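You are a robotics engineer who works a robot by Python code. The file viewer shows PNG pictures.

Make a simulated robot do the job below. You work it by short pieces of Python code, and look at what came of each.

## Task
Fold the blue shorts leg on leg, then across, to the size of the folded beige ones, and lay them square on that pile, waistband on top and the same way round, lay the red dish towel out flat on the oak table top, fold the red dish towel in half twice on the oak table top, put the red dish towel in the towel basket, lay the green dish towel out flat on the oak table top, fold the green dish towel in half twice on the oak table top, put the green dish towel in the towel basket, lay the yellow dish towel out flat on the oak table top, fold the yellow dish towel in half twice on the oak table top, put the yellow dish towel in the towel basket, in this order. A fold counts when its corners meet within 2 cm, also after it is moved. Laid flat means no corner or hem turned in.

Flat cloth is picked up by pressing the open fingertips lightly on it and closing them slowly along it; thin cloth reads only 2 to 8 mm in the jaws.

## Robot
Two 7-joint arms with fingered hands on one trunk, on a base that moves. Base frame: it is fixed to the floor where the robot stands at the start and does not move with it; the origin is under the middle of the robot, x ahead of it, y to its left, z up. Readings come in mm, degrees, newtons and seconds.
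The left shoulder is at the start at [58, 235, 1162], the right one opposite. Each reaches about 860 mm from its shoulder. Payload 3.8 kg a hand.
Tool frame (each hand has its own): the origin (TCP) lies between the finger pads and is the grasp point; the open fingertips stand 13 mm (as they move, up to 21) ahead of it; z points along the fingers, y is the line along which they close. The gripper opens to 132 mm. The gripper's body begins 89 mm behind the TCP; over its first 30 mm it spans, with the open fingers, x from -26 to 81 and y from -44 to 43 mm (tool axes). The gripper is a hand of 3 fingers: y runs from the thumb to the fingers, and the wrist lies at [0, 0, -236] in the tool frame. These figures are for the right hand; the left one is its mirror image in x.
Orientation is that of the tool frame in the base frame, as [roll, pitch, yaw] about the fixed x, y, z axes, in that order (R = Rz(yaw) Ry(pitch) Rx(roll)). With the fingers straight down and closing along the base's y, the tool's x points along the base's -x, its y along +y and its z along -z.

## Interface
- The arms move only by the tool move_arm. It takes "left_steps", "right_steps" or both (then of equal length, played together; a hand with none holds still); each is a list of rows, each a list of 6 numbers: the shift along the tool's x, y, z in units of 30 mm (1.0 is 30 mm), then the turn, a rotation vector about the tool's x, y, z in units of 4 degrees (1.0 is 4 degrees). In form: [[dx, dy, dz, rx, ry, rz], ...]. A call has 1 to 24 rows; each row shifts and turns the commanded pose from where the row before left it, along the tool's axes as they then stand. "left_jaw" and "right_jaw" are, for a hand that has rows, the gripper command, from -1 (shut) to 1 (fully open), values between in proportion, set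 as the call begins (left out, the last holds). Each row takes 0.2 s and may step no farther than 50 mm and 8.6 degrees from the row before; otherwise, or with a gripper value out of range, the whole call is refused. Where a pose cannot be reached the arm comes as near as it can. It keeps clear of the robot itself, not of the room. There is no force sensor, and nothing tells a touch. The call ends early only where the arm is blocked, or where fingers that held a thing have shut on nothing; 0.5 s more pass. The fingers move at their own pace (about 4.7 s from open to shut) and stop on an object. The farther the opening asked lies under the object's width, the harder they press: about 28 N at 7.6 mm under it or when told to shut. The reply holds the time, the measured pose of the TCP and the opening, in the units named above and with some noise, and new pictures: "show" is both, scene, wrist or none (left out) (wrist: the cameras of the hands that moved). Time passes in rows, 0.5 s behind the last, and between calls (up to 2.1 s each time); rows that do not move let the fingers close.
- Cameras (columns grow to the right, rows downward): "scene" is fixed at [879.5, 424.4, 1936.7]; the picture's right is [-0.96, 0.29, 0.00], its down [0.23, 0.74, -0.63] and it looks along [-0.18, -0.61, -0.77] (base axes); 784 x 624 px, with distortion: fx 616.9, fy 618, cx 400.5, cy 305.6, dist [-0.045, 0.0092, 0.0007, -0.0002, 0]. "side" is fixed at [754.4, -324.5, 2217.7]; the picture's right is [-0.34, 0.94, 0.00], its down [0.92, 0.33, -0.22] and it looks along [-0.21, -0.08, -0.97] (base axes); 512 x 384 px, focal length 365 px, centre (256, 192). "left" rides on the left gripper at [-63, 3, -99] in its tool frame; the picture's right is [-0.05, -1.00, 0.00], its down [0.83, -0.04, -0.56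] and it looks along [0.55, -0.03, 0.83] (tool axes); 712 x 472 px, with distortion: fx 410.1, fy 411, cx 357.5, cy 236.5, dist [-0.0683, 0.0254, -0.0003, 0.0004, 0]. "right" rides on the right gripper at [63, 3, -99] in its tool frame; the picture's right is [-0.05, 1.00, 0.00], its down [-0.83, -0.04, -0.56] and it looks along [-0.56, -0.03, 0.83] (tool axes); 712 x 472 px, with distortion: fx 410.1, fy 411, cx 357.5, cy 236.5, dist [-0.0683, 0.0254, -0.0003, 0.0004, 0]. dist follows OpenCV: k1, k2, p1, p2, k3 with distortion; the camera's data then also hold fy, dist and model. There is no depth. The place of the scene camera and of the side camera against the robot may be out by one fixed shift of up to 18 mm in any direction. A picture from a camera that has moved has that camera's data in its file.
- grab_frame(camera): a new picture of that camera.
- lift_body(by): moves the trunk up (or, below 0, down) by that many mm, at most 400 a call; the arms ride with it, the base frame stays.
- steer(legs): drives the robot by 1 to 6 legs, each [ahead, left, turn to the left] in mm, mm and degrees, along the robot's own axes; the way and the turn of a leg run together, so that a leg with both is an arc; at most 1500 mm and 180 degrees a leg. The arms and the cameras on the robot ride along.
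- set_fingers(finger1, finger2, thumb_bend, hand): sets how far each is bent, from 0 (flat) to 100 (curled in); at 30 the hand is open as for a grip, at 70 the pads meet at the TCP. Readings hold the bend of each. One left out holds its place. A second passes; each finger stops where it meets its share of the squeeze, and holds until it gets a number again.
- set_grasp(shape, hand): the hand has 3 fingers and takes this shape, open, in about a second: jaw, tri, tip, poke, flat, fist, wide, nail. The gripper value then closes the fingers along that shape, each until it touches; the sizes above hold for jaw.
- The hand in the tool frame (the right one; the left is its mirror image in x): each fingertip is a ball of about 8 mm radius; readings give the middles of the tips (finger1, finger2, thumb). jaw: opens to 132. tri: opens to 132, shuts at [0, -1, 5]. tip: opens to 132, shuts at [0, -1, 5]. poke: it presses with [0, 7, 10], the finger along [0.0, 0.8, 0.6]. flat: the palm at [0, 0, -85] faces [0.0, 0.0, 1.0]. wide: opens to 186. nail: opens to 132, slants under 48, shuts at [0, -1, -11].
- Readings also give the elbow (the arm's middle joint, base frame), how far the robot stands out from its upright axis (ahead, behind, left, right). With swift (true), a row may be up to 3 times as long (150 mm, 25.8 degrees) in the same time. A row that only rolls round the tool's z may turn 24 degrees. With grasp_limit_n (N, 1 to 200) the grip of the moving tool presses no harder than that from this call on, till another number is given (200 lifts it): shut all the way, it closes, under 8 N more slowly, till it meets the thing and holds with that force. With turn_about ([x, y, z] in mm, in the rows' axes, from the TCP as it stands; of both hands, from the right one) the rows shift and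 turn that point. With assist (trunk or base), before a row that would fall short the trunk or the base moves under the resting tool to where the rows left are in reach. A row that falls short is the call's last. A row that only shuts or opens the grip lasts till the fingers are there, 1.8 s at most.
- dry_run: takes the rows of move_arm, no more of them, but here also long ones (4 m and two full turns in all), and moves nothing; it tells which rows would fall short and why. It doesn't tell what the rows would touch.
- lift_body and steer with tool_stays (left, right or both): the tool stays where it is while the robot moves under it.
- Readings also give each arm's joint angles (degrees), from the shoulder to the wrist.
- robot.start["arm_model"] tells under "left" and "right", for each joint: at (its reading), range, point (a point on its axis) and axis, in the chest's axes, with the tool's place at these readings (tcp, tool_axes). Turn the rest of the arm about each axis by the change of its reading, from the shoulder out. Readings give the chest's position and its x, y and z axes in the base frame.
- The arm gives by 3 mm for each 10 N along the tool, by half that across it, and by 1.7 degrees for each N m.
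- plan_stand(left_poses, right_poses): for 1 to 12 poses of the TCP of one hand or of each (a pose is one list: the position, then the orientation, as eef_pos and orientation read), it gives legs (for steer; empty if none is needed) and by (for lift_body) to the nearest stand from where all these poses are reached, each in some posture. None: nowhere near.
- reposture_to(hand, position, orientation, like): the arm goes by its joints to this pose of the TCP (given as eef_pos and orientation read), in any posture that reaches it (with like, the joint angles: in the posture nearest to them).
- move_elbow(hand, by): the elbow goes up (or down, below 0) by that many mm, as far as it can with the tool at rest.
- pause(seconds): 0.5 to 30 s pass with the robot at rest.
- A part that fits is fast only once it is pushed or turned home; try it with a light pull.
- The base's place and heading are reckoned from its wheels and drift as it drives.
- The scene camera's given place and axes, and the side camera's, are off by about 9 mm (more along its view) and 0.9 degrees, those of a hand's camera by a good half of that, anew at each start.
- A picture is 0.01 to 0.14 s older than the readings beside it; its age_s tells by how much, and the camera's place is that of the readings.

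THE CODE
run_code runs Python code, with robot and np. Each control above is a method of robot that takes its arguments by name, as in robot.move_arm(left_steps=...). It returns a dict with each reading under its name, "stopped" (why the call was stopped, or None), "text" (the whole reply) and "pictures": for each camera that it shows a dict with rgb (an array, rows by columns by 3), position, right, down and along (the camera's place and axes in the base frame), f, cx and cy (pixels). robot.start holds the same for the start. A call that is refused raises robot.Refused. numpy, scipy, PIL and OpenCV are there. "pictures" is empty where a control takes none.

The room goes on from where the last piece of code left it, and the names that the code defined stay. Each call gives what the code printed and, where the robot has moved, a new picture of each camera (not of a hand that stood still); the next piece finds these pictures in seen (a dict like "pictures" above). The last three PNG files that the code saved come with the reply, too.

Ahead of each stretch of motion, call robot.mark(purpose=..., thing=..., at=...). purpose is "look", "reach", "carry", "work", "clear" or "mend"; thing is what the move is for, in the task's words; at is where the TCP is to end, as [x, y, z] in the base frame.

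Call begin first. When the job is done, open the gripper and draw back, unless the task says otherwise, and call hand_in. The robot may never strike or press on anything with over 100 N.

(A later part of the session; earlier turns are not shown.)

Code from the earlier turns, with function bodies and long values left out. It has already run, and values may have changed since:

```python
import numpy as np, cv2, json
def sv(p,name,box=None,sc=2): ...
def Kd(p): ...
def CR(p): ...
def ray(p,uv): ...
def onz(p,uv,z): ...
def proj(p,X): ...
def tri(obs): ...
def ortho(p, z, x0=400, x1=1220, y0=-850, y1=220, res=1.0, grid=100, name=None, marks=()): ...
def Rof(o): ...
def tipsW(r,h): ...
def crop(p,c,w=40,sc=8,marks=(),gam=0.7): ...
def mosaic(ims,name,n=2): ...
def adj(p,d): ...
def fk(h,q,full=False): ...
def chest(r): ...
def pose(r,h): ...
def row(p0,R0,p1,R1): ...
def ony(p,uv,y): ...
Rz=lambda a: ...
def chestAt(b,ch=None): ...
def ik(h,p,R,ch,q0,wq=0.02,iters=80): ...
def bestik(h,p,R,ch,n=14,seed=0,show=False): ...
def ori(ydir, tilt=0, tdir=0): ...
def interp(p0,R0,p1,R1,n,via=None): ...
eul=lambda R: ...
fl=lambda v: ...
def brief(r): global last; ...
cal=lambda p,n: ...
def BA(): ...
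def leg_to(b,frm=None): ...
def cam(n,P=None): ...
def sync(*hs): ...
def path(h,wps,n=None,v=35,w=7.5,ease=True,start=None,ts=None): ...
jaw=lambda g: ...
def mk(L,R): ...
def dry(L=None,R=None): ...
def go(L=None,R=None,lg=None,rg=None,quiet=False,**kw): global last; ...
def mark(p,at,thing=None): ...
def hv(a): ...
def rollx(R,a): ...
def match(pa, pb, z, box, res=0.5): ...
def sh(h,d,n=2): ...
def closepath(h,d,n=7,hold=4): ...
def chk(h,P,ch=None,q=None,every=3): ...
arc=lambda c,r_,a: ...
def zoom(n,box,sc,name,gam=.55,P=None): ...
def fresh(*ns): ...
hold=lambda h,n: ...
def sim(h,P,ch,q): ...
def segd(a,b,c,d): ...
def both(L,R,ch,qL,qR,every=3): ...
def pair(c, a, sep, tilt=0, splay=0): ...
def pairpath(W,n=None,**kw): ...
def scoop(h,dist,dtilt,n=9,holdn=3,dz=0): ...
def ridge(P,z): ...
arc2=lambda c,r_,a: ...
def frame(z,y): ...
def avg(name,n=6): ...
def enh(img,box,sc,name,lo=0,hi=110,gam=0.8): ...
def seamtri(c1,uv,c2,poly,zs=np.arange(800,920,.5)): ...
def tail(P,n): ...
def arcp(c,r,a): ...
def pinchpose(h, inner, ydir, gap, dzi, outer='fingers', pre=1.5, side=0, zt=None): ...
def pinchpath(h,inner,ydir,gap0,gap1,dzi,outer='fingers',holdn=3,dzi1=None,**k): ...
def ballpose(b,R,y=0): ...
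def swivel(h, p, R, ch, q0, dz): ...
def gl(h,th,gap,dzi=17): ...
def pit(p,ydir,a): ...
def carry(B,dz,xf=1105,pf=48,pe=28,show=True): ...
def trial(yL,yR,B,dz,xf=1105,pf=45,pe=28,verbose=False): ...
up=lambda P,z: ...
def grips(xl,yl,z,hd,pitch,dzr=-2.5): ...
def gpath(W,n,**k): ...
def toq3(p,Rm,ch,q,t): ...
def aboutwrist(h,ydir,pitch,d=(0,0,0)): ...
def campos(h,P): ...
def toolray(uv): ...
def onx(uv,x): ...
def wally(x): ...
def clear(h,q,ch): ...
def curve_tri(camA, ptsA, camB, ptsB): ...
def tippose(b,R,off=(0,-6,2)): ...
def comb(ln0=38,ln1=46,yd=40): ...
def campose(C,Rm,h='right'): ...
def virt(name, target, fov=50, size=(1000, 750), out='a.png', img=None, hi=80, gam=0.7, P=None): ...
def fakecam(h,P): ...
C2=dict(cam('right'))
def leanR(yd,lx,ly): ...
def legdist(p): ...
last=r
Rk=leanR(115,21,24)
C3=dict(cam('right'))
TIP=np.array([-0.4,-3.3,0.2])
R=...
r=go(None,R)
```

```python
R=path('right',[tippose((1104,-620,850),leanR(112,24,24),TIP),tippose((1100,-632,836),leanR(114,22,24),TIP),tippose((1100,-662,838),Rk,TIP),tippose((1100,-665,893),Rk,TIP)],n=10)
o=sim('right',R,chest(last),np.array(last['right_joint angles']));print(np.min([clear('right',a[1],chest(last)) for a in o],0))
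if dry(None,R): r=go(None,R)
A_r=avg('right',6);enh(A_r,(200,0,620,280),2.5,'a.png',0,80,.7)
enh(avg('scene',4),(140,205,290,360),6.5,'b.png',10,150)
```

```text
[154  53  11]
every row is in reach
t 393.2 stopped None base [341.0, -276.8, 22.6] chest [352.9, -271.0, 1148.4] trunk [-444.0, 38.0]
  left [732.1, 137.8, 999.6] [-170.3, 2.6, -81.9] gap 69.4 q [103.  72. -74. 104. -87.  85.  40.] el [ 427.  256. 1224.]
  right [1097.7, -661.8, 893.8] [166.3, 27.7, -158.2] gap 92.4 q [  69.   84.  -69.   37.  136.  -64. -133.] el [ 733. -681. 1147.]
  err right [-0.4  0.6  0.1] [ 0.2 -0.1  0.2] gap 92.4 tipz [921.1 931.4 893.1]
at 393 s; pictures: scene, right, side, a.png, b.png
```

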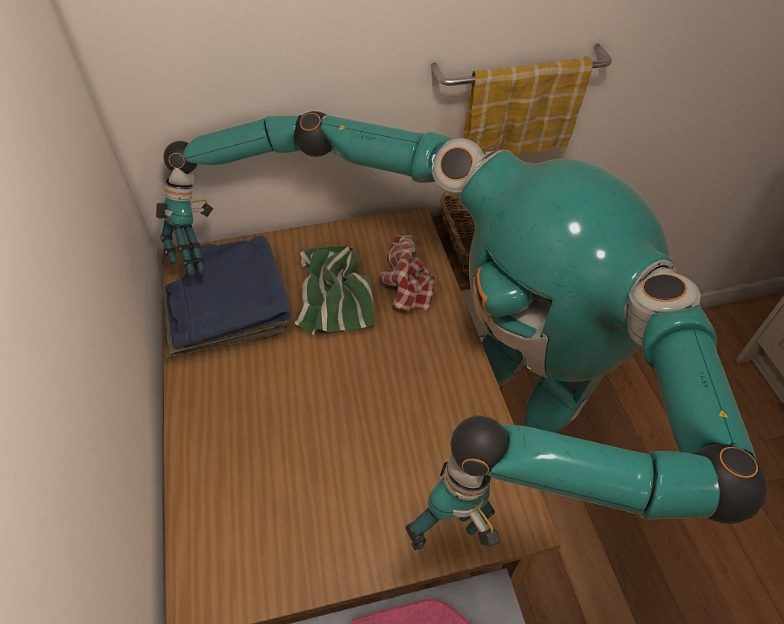

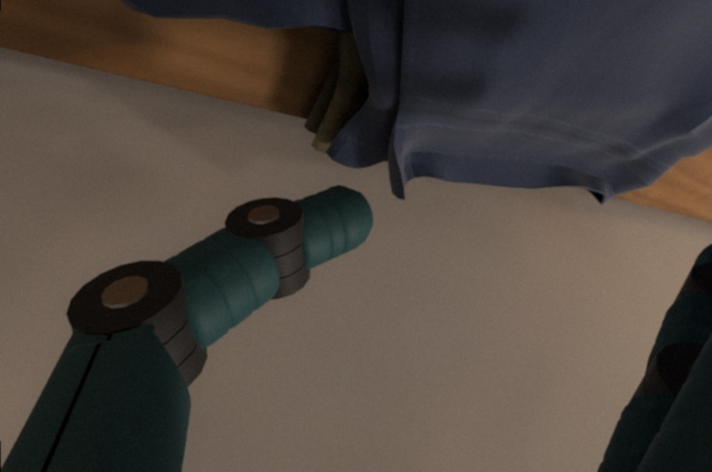

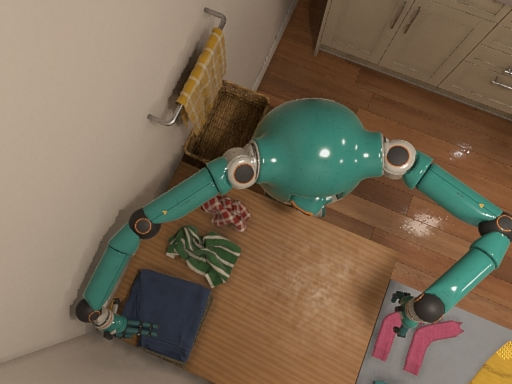

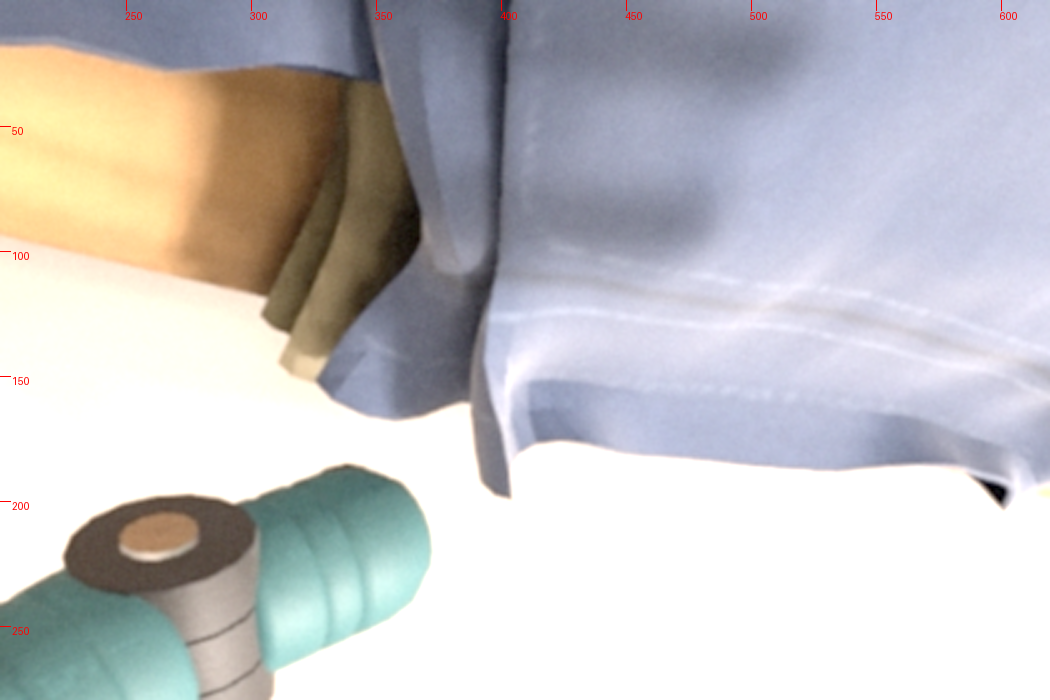

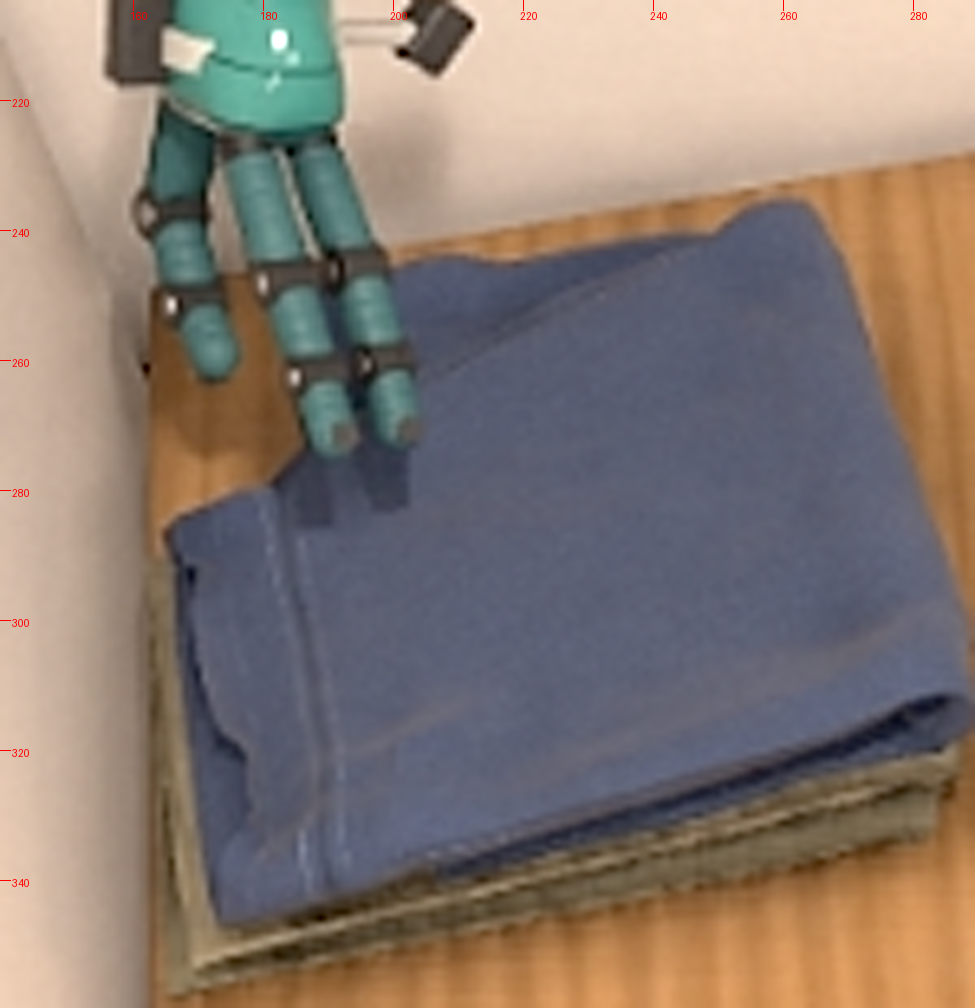

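```python
C4=dict(cam('right'));C4['rgb']=A_r.copy();fresh('scene','side');S_,D_=cam('scene'),cam('side')
def shiftcam(c,d):
    c=dict(c);c['position']=c['position']+np.array(d,float);return c
print(C4['position'])
for nm,uv,zs in(('W2 corner',(326,152),(824,828,832,836)),('beige corner',(311,145),(818,822,826)),('W1 corner',(403,198),(855,862,870,878)),('W2 apex',(381,107),(845,850,855))):
    print(nm,[onz(C4,uv,z).round().tolist() for z in zs])
print('W1',tri([(shiftcam(C4,(2,13,0)),(403,198)),(S_,(165,286))]))
print('beige',tri([(shiftcam(C4,(2,13,0)),(311,145)),(S_,(161.7,290.5))]))
enh(avg('side',6),(115,305,195,375),12,'a.png',10,150)
virt('right',(1120,-625,850),36,img=A_r,out='b.png');
```

```text
[1014.6 -712.5  950.6]
W2 corner [[1144.0, -635.0, 824.0], [1140.0, -638.0, 828.0], [1136.0, -640.0, 832.0], [1132.0, -643.0, 836.0]]
beige corner [[1147.0, -641.0, 818.0], [1143.0, -643.0, 822.0], [1139.0, -645.0, 826.0]]
W1 corner [[1134.0, -608.0, 855.0], [1125.0, -616.0, 862.0], [1115.0, -624.0, 870.0], [1105.0, -633.0, 878.0]]
W2 apex [[1096.0, -637.0, 845.0], [1092.0, -641.0, 850.0], [1088.0, -644.0, 855.0]]
W1 (array([1128.2, -601.9,  861.4]), [0.11592319574382919, 0.11592319574386892])
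beige (array([1146. , -629.4,  820.7]), [0.09786028616056641, 0.09786028616058949])
at 393 s; pictures: a.png, b.png
```

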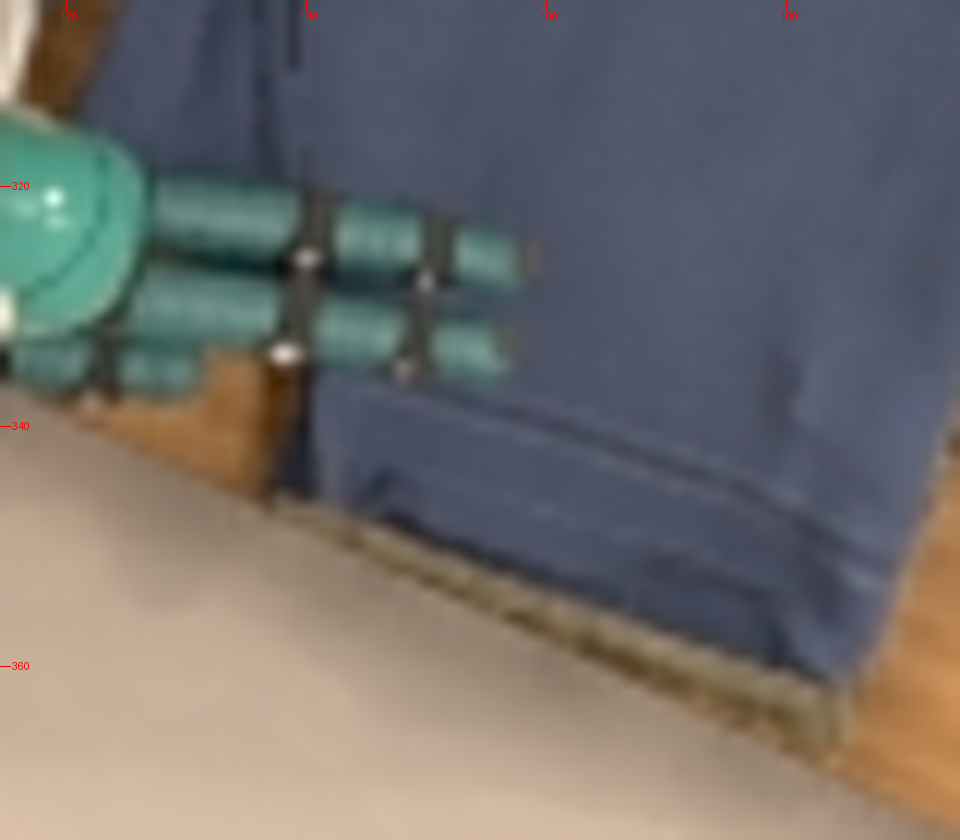

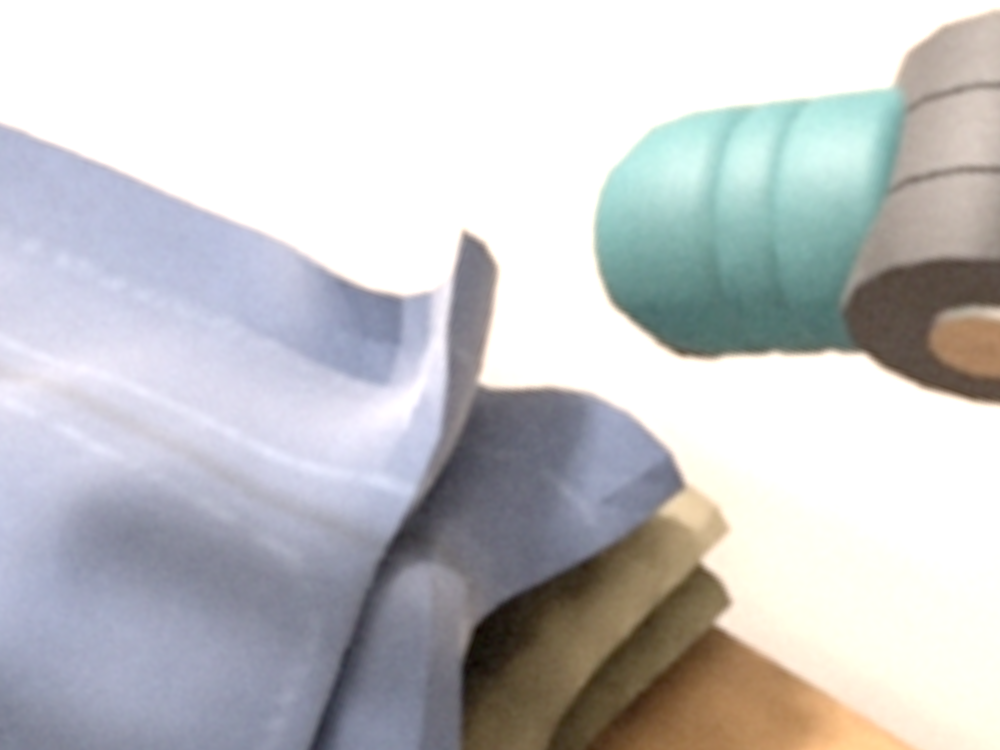

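```python
Rp=leanR(108,27,20)
R=path('right',[tippose((1112,-625,893),leanR(111,24,22),TIP),tippose((1120,-596,880),Rp,TIP),tippose((1120,-598,862),Rp,TIP),tippose((1122,-614,850),Rp,TIP),tippose((1123,-623,838),Rp,TIP)],n=11)
o=sim('right',R,chest(last),np.array(last['right_joint angles']));print(np.min([clear('right',a[1],chest(last)) for a in o],0))
if dry(None,R): r=go(None,R);print(tipsW(r,'right').round())
enh(avg('right',4),(150,100,620,450),2.2,'a.png',0,80,.7)
enh(avg('scene',4),(140,205,290,360),6.5,'b.png',10,150)
```

```text
[155  56  19]
every row is in reach
t 395.7 stopped None base [341.0, -276.8, 22.6] chest [352.5, -270.9, 1148.7] trunk [-444.0, 38.0]
  left [731.9, 137.9, 999.9] [-170.3, 2.6, -81.9] gap 69.4 q [103.  72. -74. 104. -87.  85.  40.] el [ 427.  256. 1224.]
  right [1120.8, -619.5, 839.2] [169.5, 30.4, -164.7] gap 91.3 q [  67.   82.  -73.   49.  131.  -45. -119.] el [ 735. -678. 1132.]
  err right [-0.6  0.6  0.7] [-0.2 -0.   0.1] gap 91.3 tipz [860.5 871.8 839.5]
[[1069. -531.  860.]
 [1091. -526.  872.]
 [1121. -621.  840.]]
at 396 s; pictures: scene, right, side, a.png, b.png
```

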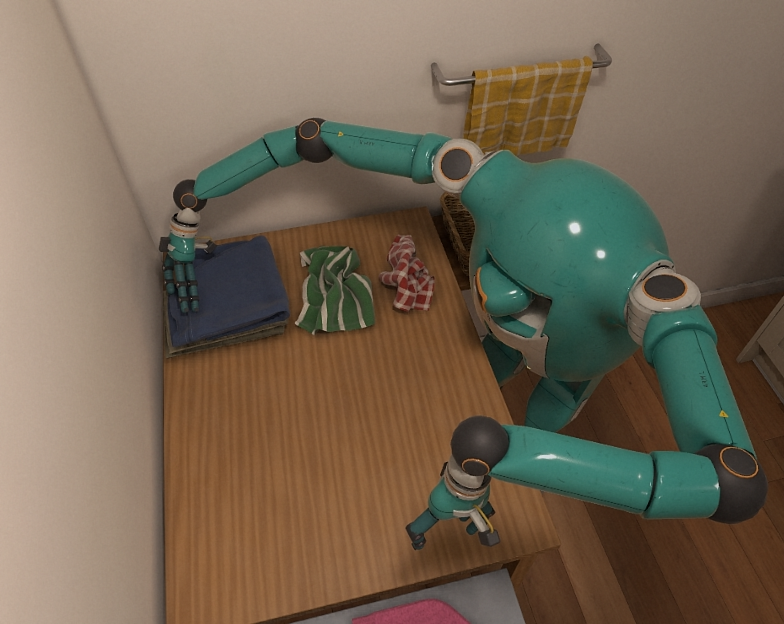

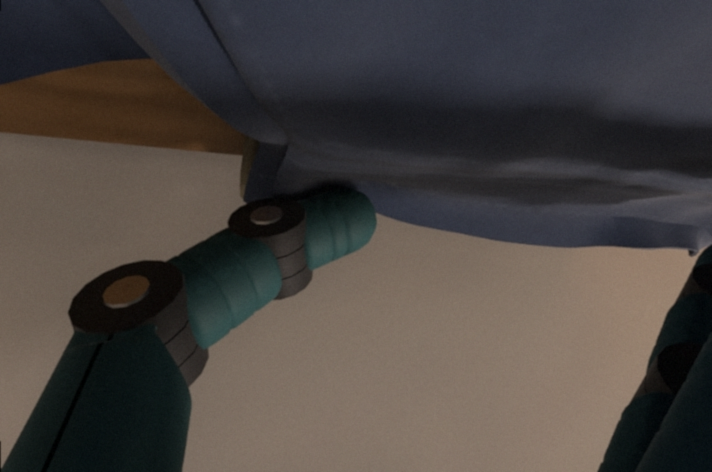

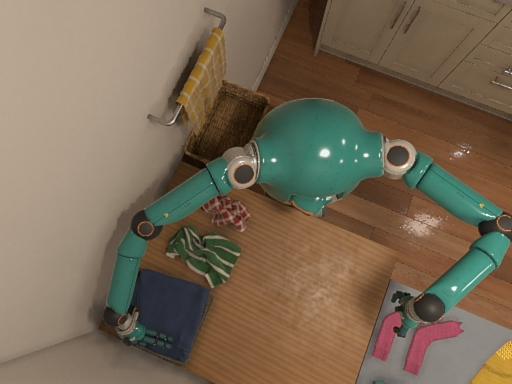

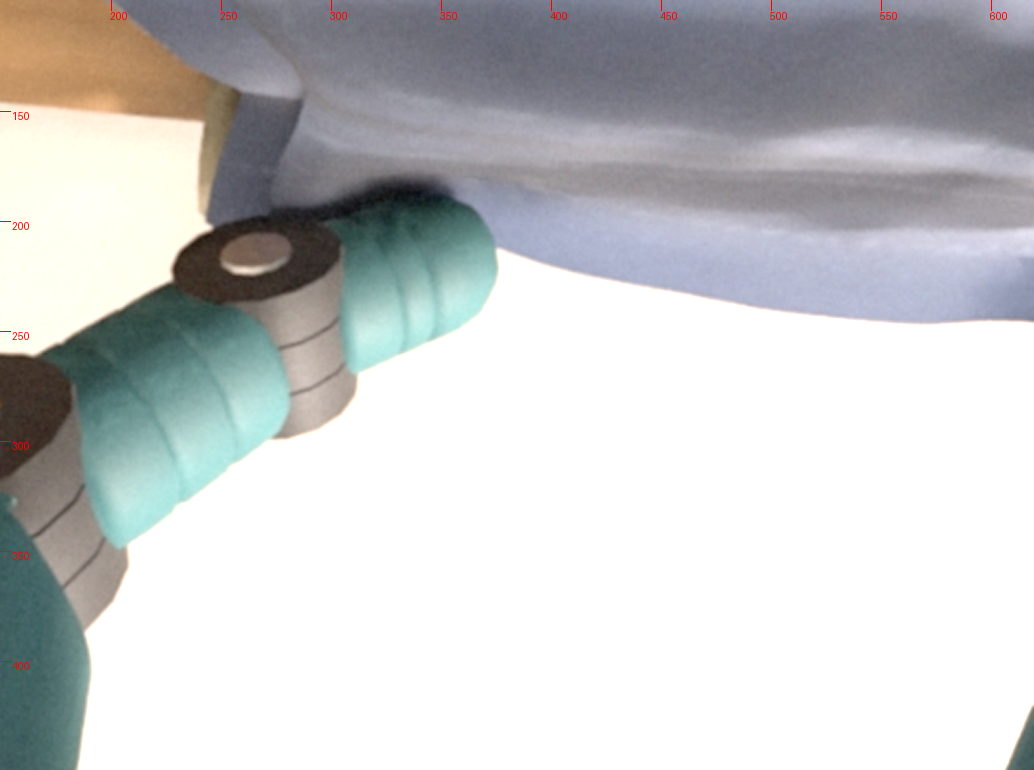

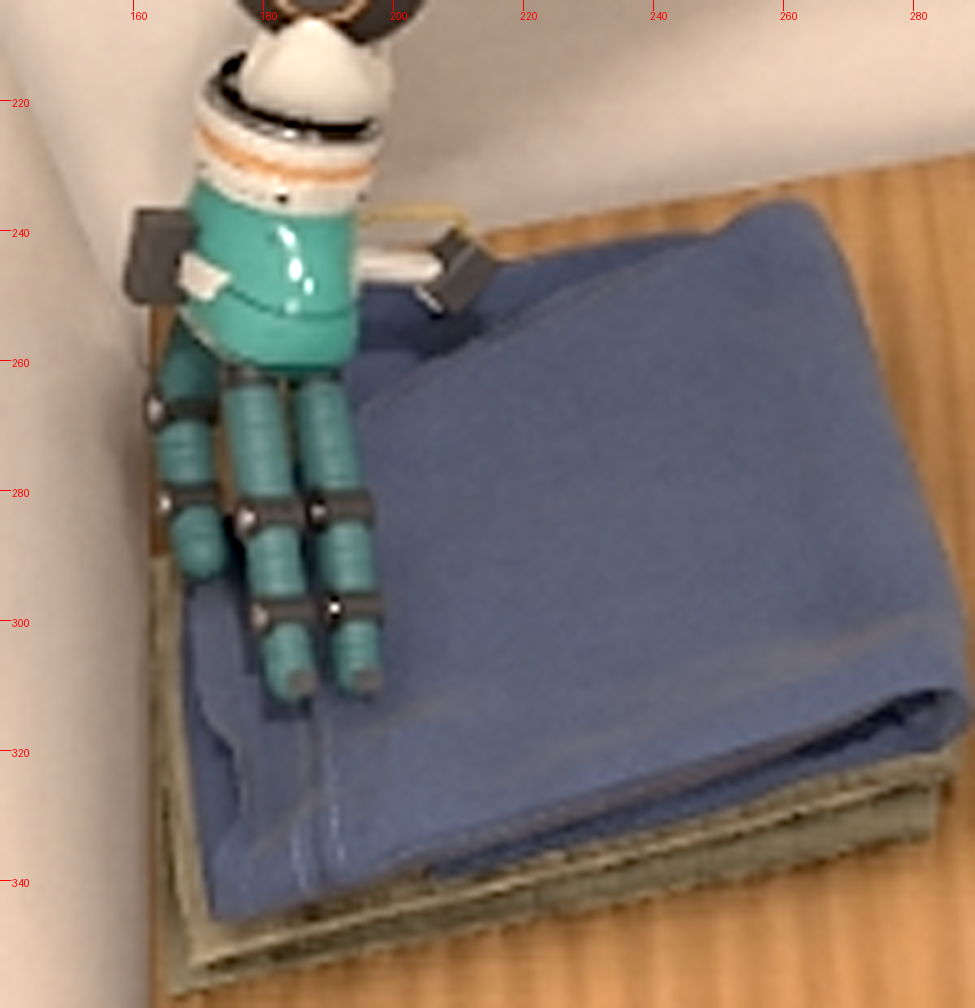

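```python
R=tail(path('right',[tippose((1124,-628,837),Rp,TIP),tippose((1124,-629,833),Rp,TIP)],n=3,ease=False),2)
r=go(None,R);print(r['right_fingertips'])
enh(avg('right',3),(150,100,620,450),2.2,'c.png',0,80,.7)
r=robot.pause(seconds=4);last=r
R=path('right',[tippose((1124,-631,860),Rp,TIP),tippose((1102,-662,893),Rk,TIP)],n=6)
r=go(None,R)
A_r=avg('right',6);enh(A_r,(200,0,620,280),2.5,'a.png',0,80,.7)
enh(avg('scene',4),(140,205,290,360),6.5,'b.png',10,150)
```

```text
t 396.8 stopped None base [341.0, -276.8, 22.6] chest [352.4, -270.9, 1148.7] trunk [-444.0, 38.0]
  left [731.8, 137.9, 999.9] [-170.3, 2.6, -81.9] gap 69.4 q [103.  72. -74. 104. -87.  85.  40.] el [ 427.  256. 1224.]
  right [1122.1, -625.9, 834.2] [169.5, 30.4, -164.7] gap 90.5 q [  66.   81.  -72.   46.  132.  -46. -121.] el [ 737. -675. 1127.]
  err right [-0.3  0.2  0.7] [-0.2 -0.   0.1] gap 90.5 tipz [855.5 866.8 834.5]
[[12.1, 103.5, -13.1], [-12.8, 102.0, -11.9], [-0.3, -1.7, -0.5]]
t 403.9 stopped None base [341.0, -276.8, 22.6] chest [352.3, -271.0, 1149.7] trunk [-444.0, 38.0]
  left [732.1, 137.8, 999.9] [-170.3, 2.6, -81.9] gap 69.4 q [103.  72. -74. 104. -87.  85.  40.] el [ 427.  256. 1225.]
  right [1100.8, -659.6, 893.3] [166.6, 27.5, -158.5] gap 92.4 q [  70.   83.  -70.   36.  136.  -64. -133.] el [ 736. -677. 1147.]
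  err right [ 0.7 -0.2 -0.4] [-0.1 -0.  -0.2] gap 92.4 tipz [920.3 930.4 892.7]
at 404 s; pictures: scene, right, side, c.png, a.png, b.png
```

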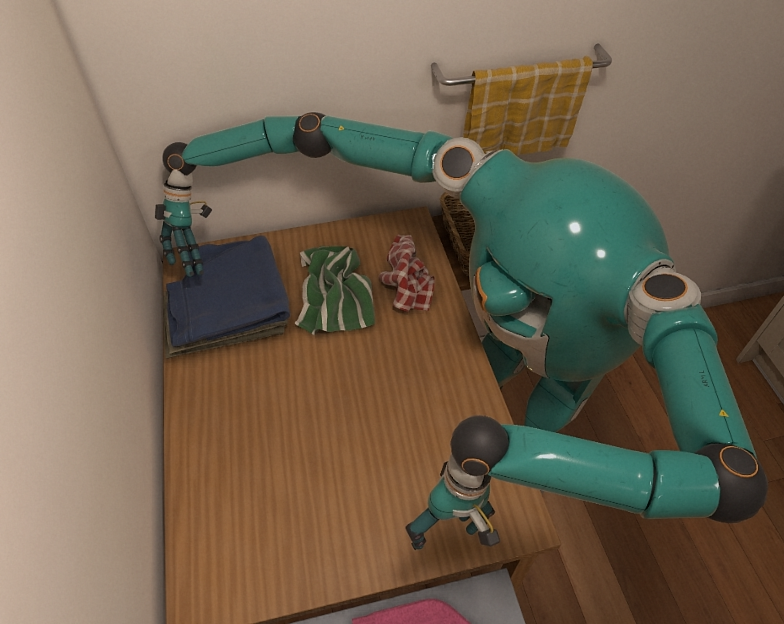

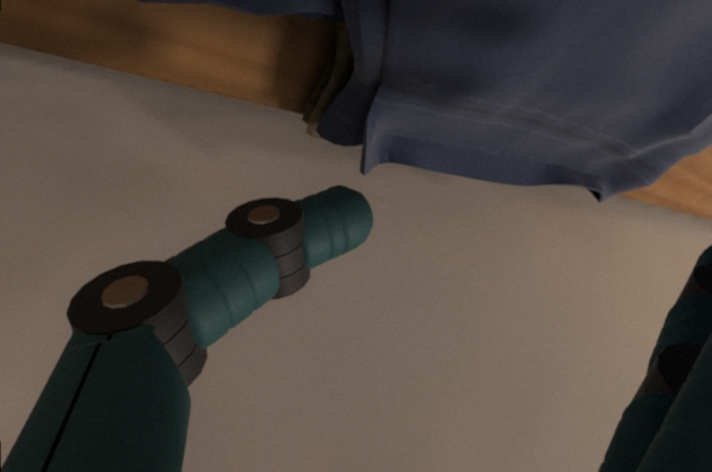

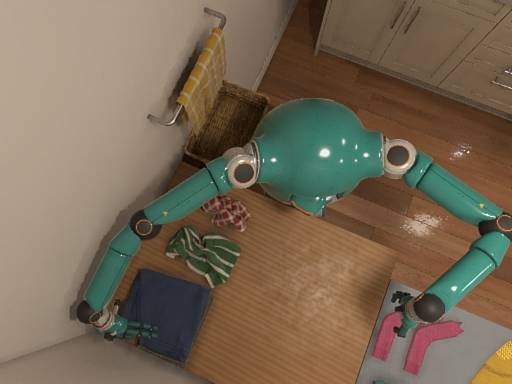

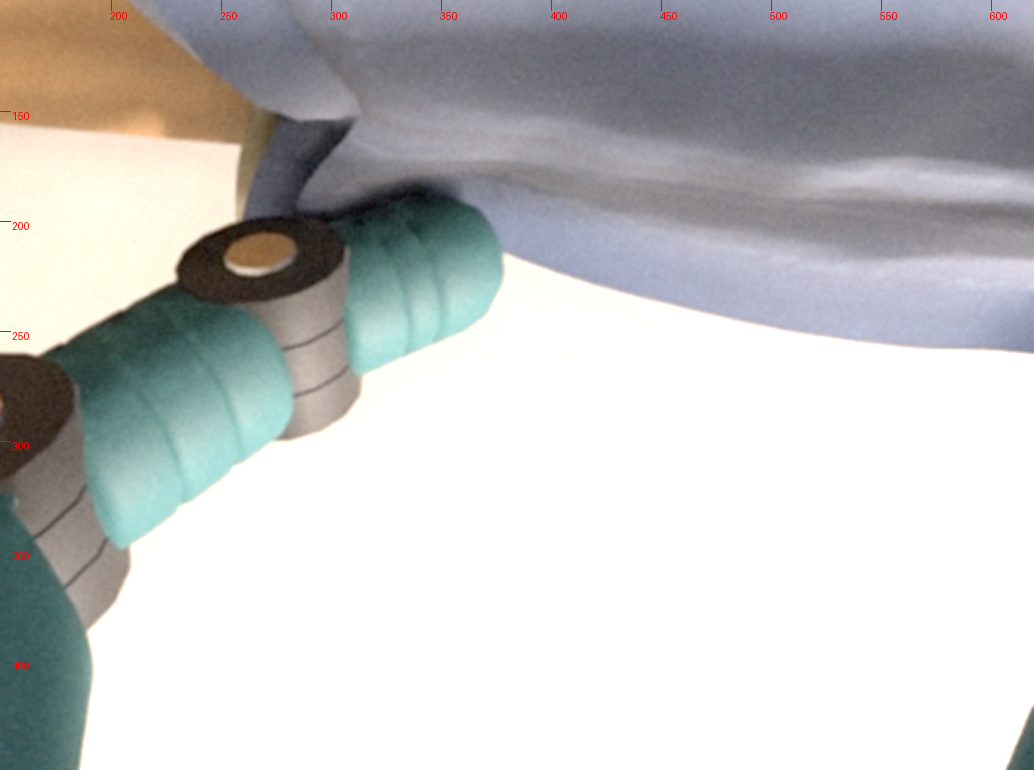

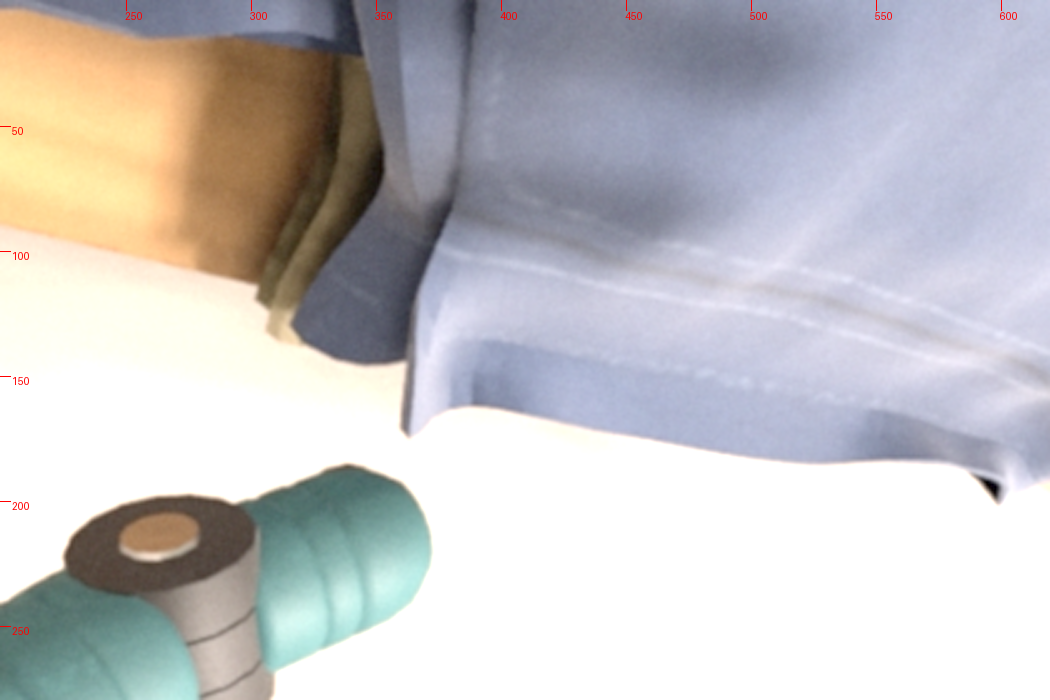

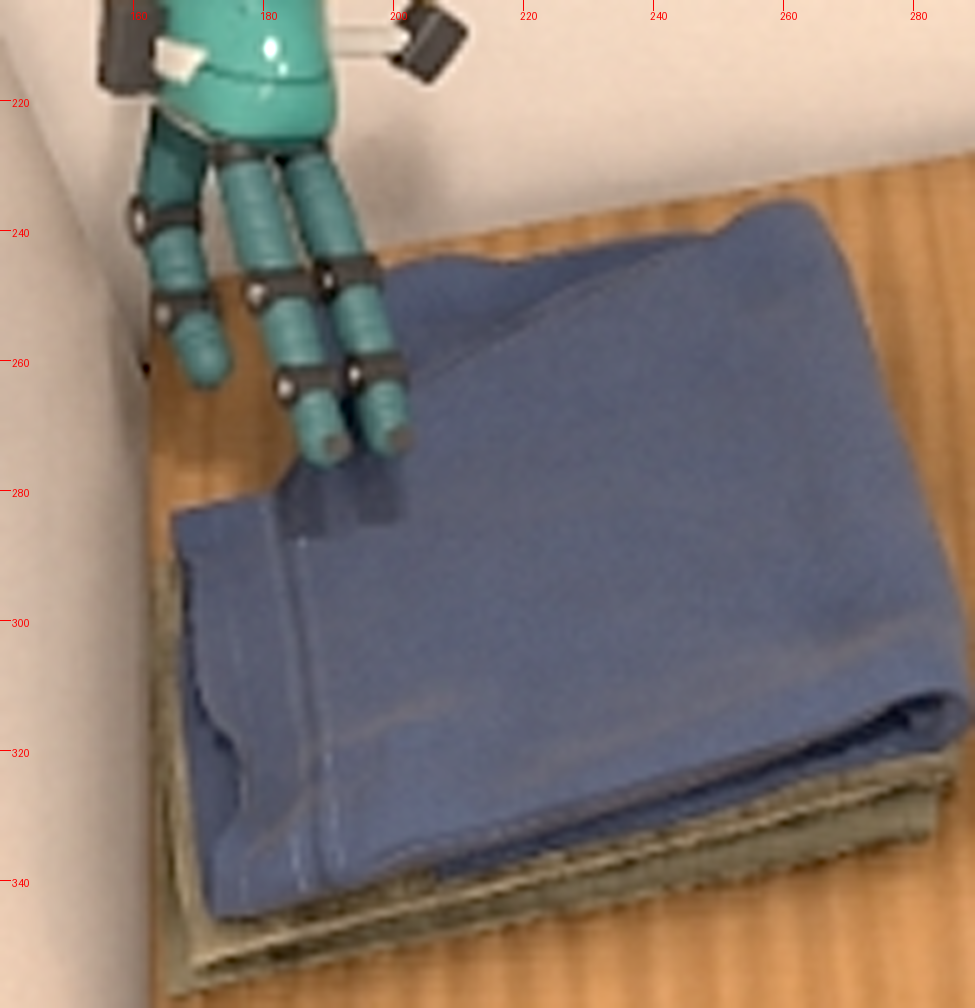

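```python
C5=dict(cam('right'));C5['rgb']=A_r.copy();fresh('scene','side');S_,D_=cam('scene'),cam('side')
for nm,uv,zs in(('W2 corner',(316,130),(822,826,830,834)),('W2 top',(335,142),(826,832,838)),('beige corner',(307,132),(814,818,822)),('W1 corner',(363,174),(845,852,859))):
    print(nm,[onz(C5,uv,z).round().tolist() for z in zs])
print('W1',tri([(shiftcam(C5,(2,13,0)),(363,174)),(S_,(165.7,283.3))]))
virt('right',(1120,-630,845),30,img=A_r,out='b.png');
enh(avg('side',8),(125,325,165,360),24,'a.png',10,130)
enh(avg('scene',8),(155,270,195,305),24,'c.png',10,130)
```

```text
W2 corner [[1136.0, -643.0, 822.0], [1132.0, -645.0, 826.0], [1128.0, -647.0, 830.0], [1125.0, -649.0, 834.0]]
W2 top [[1137.0, -634.0, 826.0], [1131.0, -638.0, 832.0], [1126.0, -641.0, 838.0]]
beige corner [[1145.0, -643.0, 814.0], [1141.0, -645.0, 818.0], [1138.0, -647.0, 822.0]]
W1 corner [[1135.0, -626.0, 845.0], [1127.0, -631.0, 852.0], [1119.0, -637.0, 859.0]]
W1 (array([1128.4, -618.7,  852.5]), [0.07112799198032675, 0.07112799198020328])
at 404 s; pictures: b.png, a.png, c.png
```

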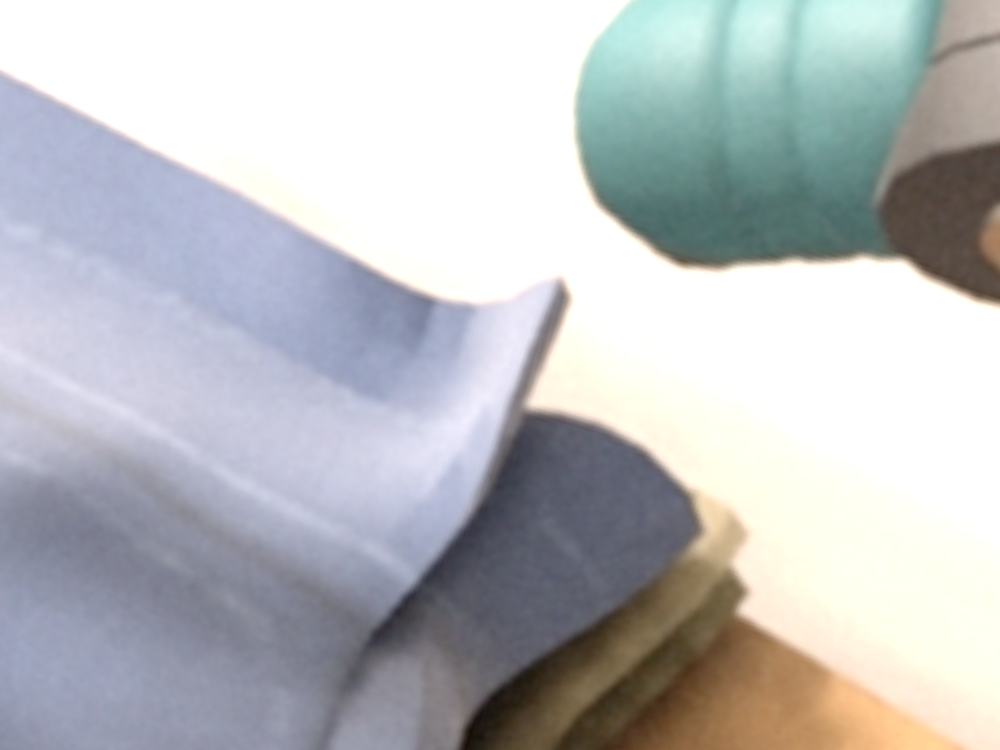

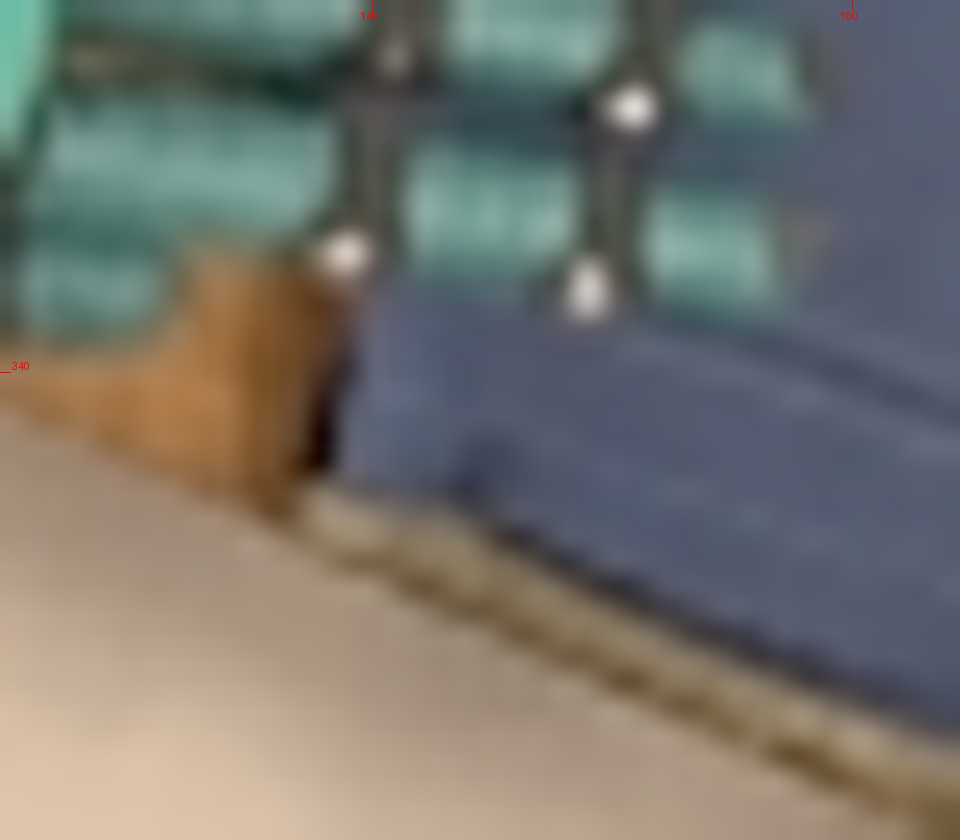

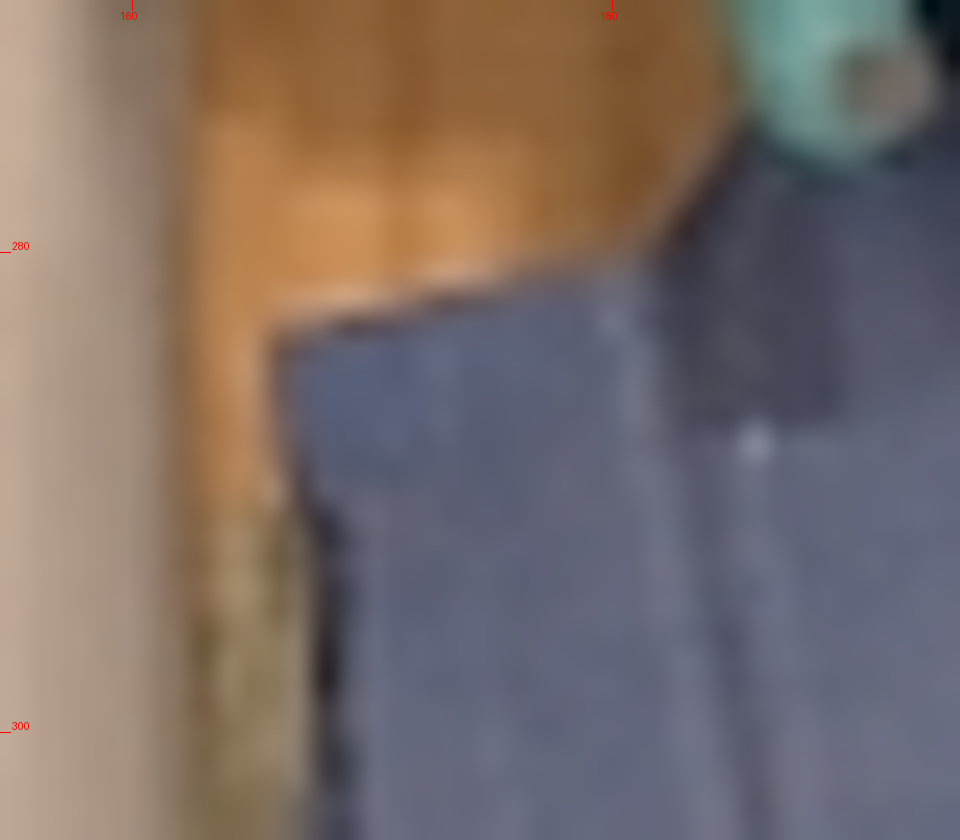

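```python
R=path('right',[tippose((1116,-622,880),leanR(110,26,21),TIP),tippose((1122,-614,860),Rp,TIP),tippose((1123,-622,846),Rp,TIP),tippose((1126,-636,838),Rp,TIP),tippose((1127,-638,831),Rp,TIP)],n=11)
o=sim('right',R,chest(last),np.array(last['right_joint angles']));print(np.min([clear('right',a[1],chest(last)) for a in o],0))
if dry(None,R): r=go(None,R);print(tipsW(r,'right').round(),r['right_fingertips'])
enh(avg('right',3),(150,100,620,450),2.2,'c.png',0,80,.7)
```

```text
[155  56  22]
every row is in reach
t 406.6 stopped None base [341.0, -276.8, 22.6] chest [352.2, -271.0, 1148.6] trunk [-444.0, 38.0]
  left [731.8, 137.9, 999.9] [-170.3, 2.6, -81.9] gap 69.4 q [103.  72. -74. 104. -87.  85.  40.] el [ 427.  256. 1224.]
  right [1125.5, -634.8, 832.6] [169.4, 30.5, -164.8] gap 90.5 q [  66.   79.  -73.   42.  135.  -47. -124.] el [ 740. -670. 1122.]
  err right [0.1 0.3 1.1] [-0.  -0.1  0.1] gap 90.5 tipz [854.  865.3 833.4]
[[1074. -546.  854.]
 [1096. -541.  865.]
 [1126. -635.  833.]] [[12.1, 103.5, -13.1], [-12.8, 102.0, -11.9], [-0.6, -0.5, -0.7]]
at 407 s; pictures: scene, right, side, c.png
```

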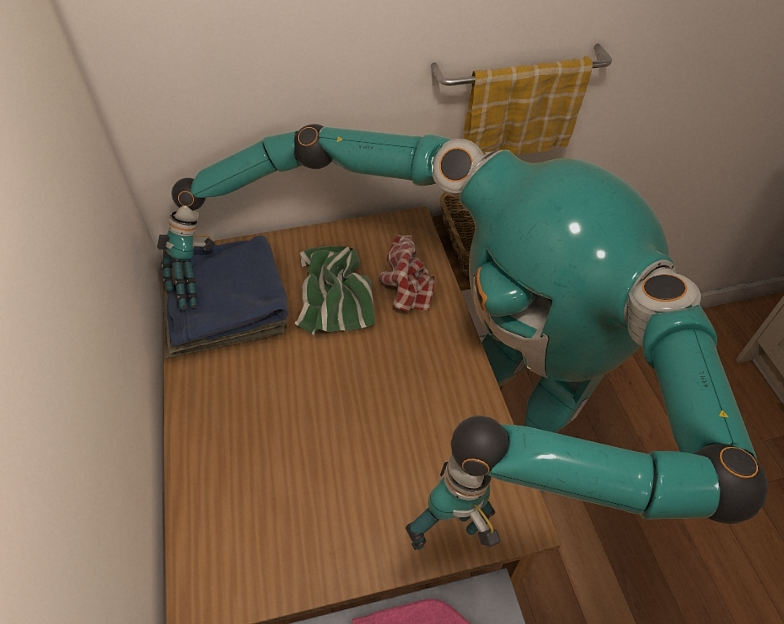

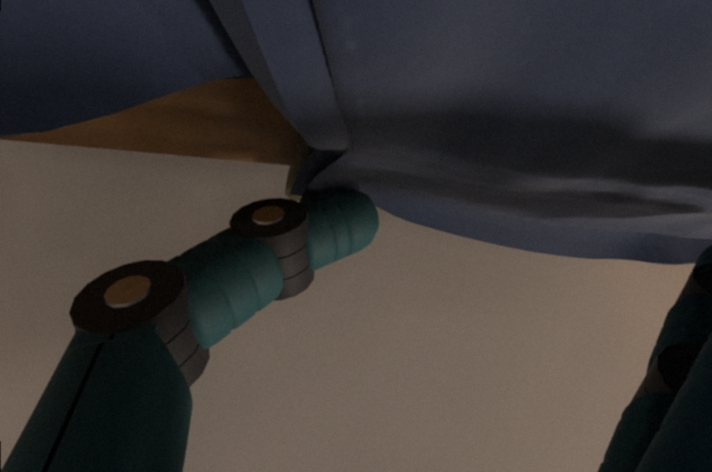

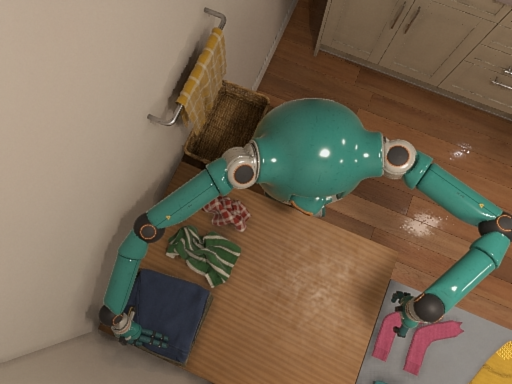

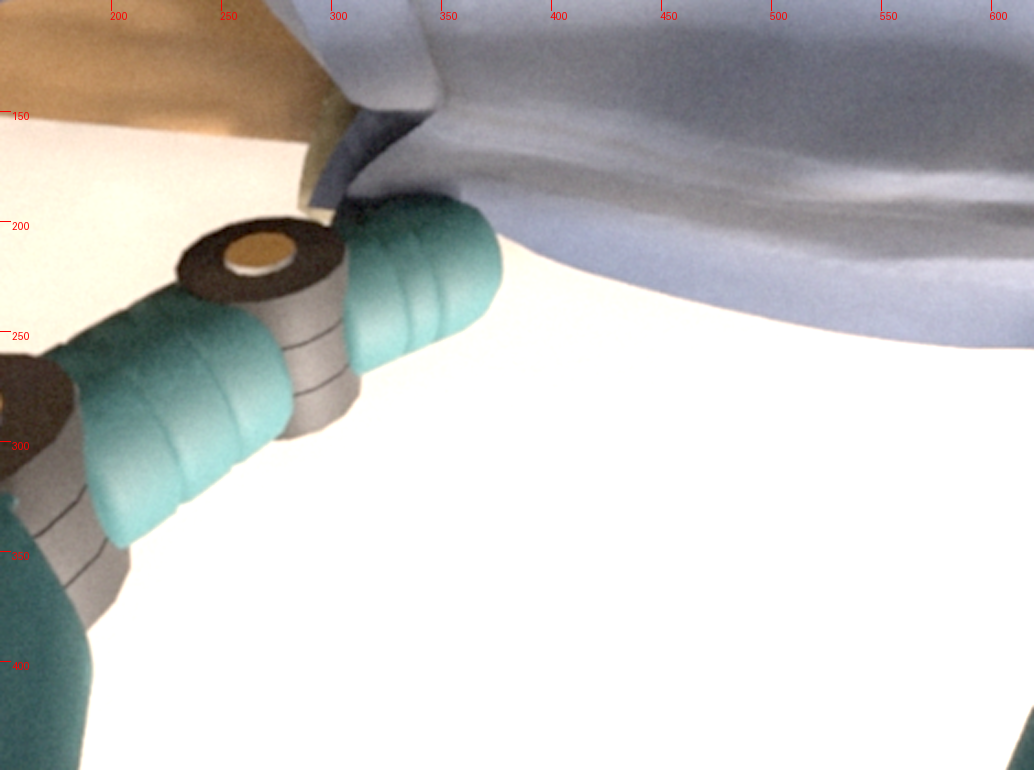

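```python
r=robot.pause(seconds=15);last=r
R=path('right',[tippose((1127,-640,860),Rp,TIP),tippose((1102,-664,893),Rk,TIP)],n=6)
r=go(None,R)
A_r=avg('right',6);enh(A_r,(200,0,620,280),2.5,'a.png',0,80,.7)
C6=dict(cam('right'));C6['rgb']=A_r.copy()
virt('right',(1120,-630,845),30,img=A_r,out='c.png')
enh(avg('scene',6),(140,205,300,360),6.3,'b.png',10,150)
```

```text
t 423.1 stopped None base [341.0, -276.8, 22.6] chest [352.6, -271.2, 1148.6] trunk [-444.0, 38.0]
  left [732.1, 137.7, 999.9] [-170.3, 2.6, -81.9] gap 69.4 q [103.  72. -74. 104. -87.  85.  40.] el [ 427.  256. 1224.]
  right [1100.1, -662.2, 894.4] [166.5, 27.6, -158.4] gap 92.4 q [  69.   83.  -69.   36.  135.  -65. -133.] el [ 736. -678. 1145.]
  err right [ 0.  -0.8  0.7] [-0.  -0.1 -0.1] gap 92.4 tipz [921.5 931.7 894.4]
at 423 s; pictures: scene, right, side, a.png, c.png, b.png
```

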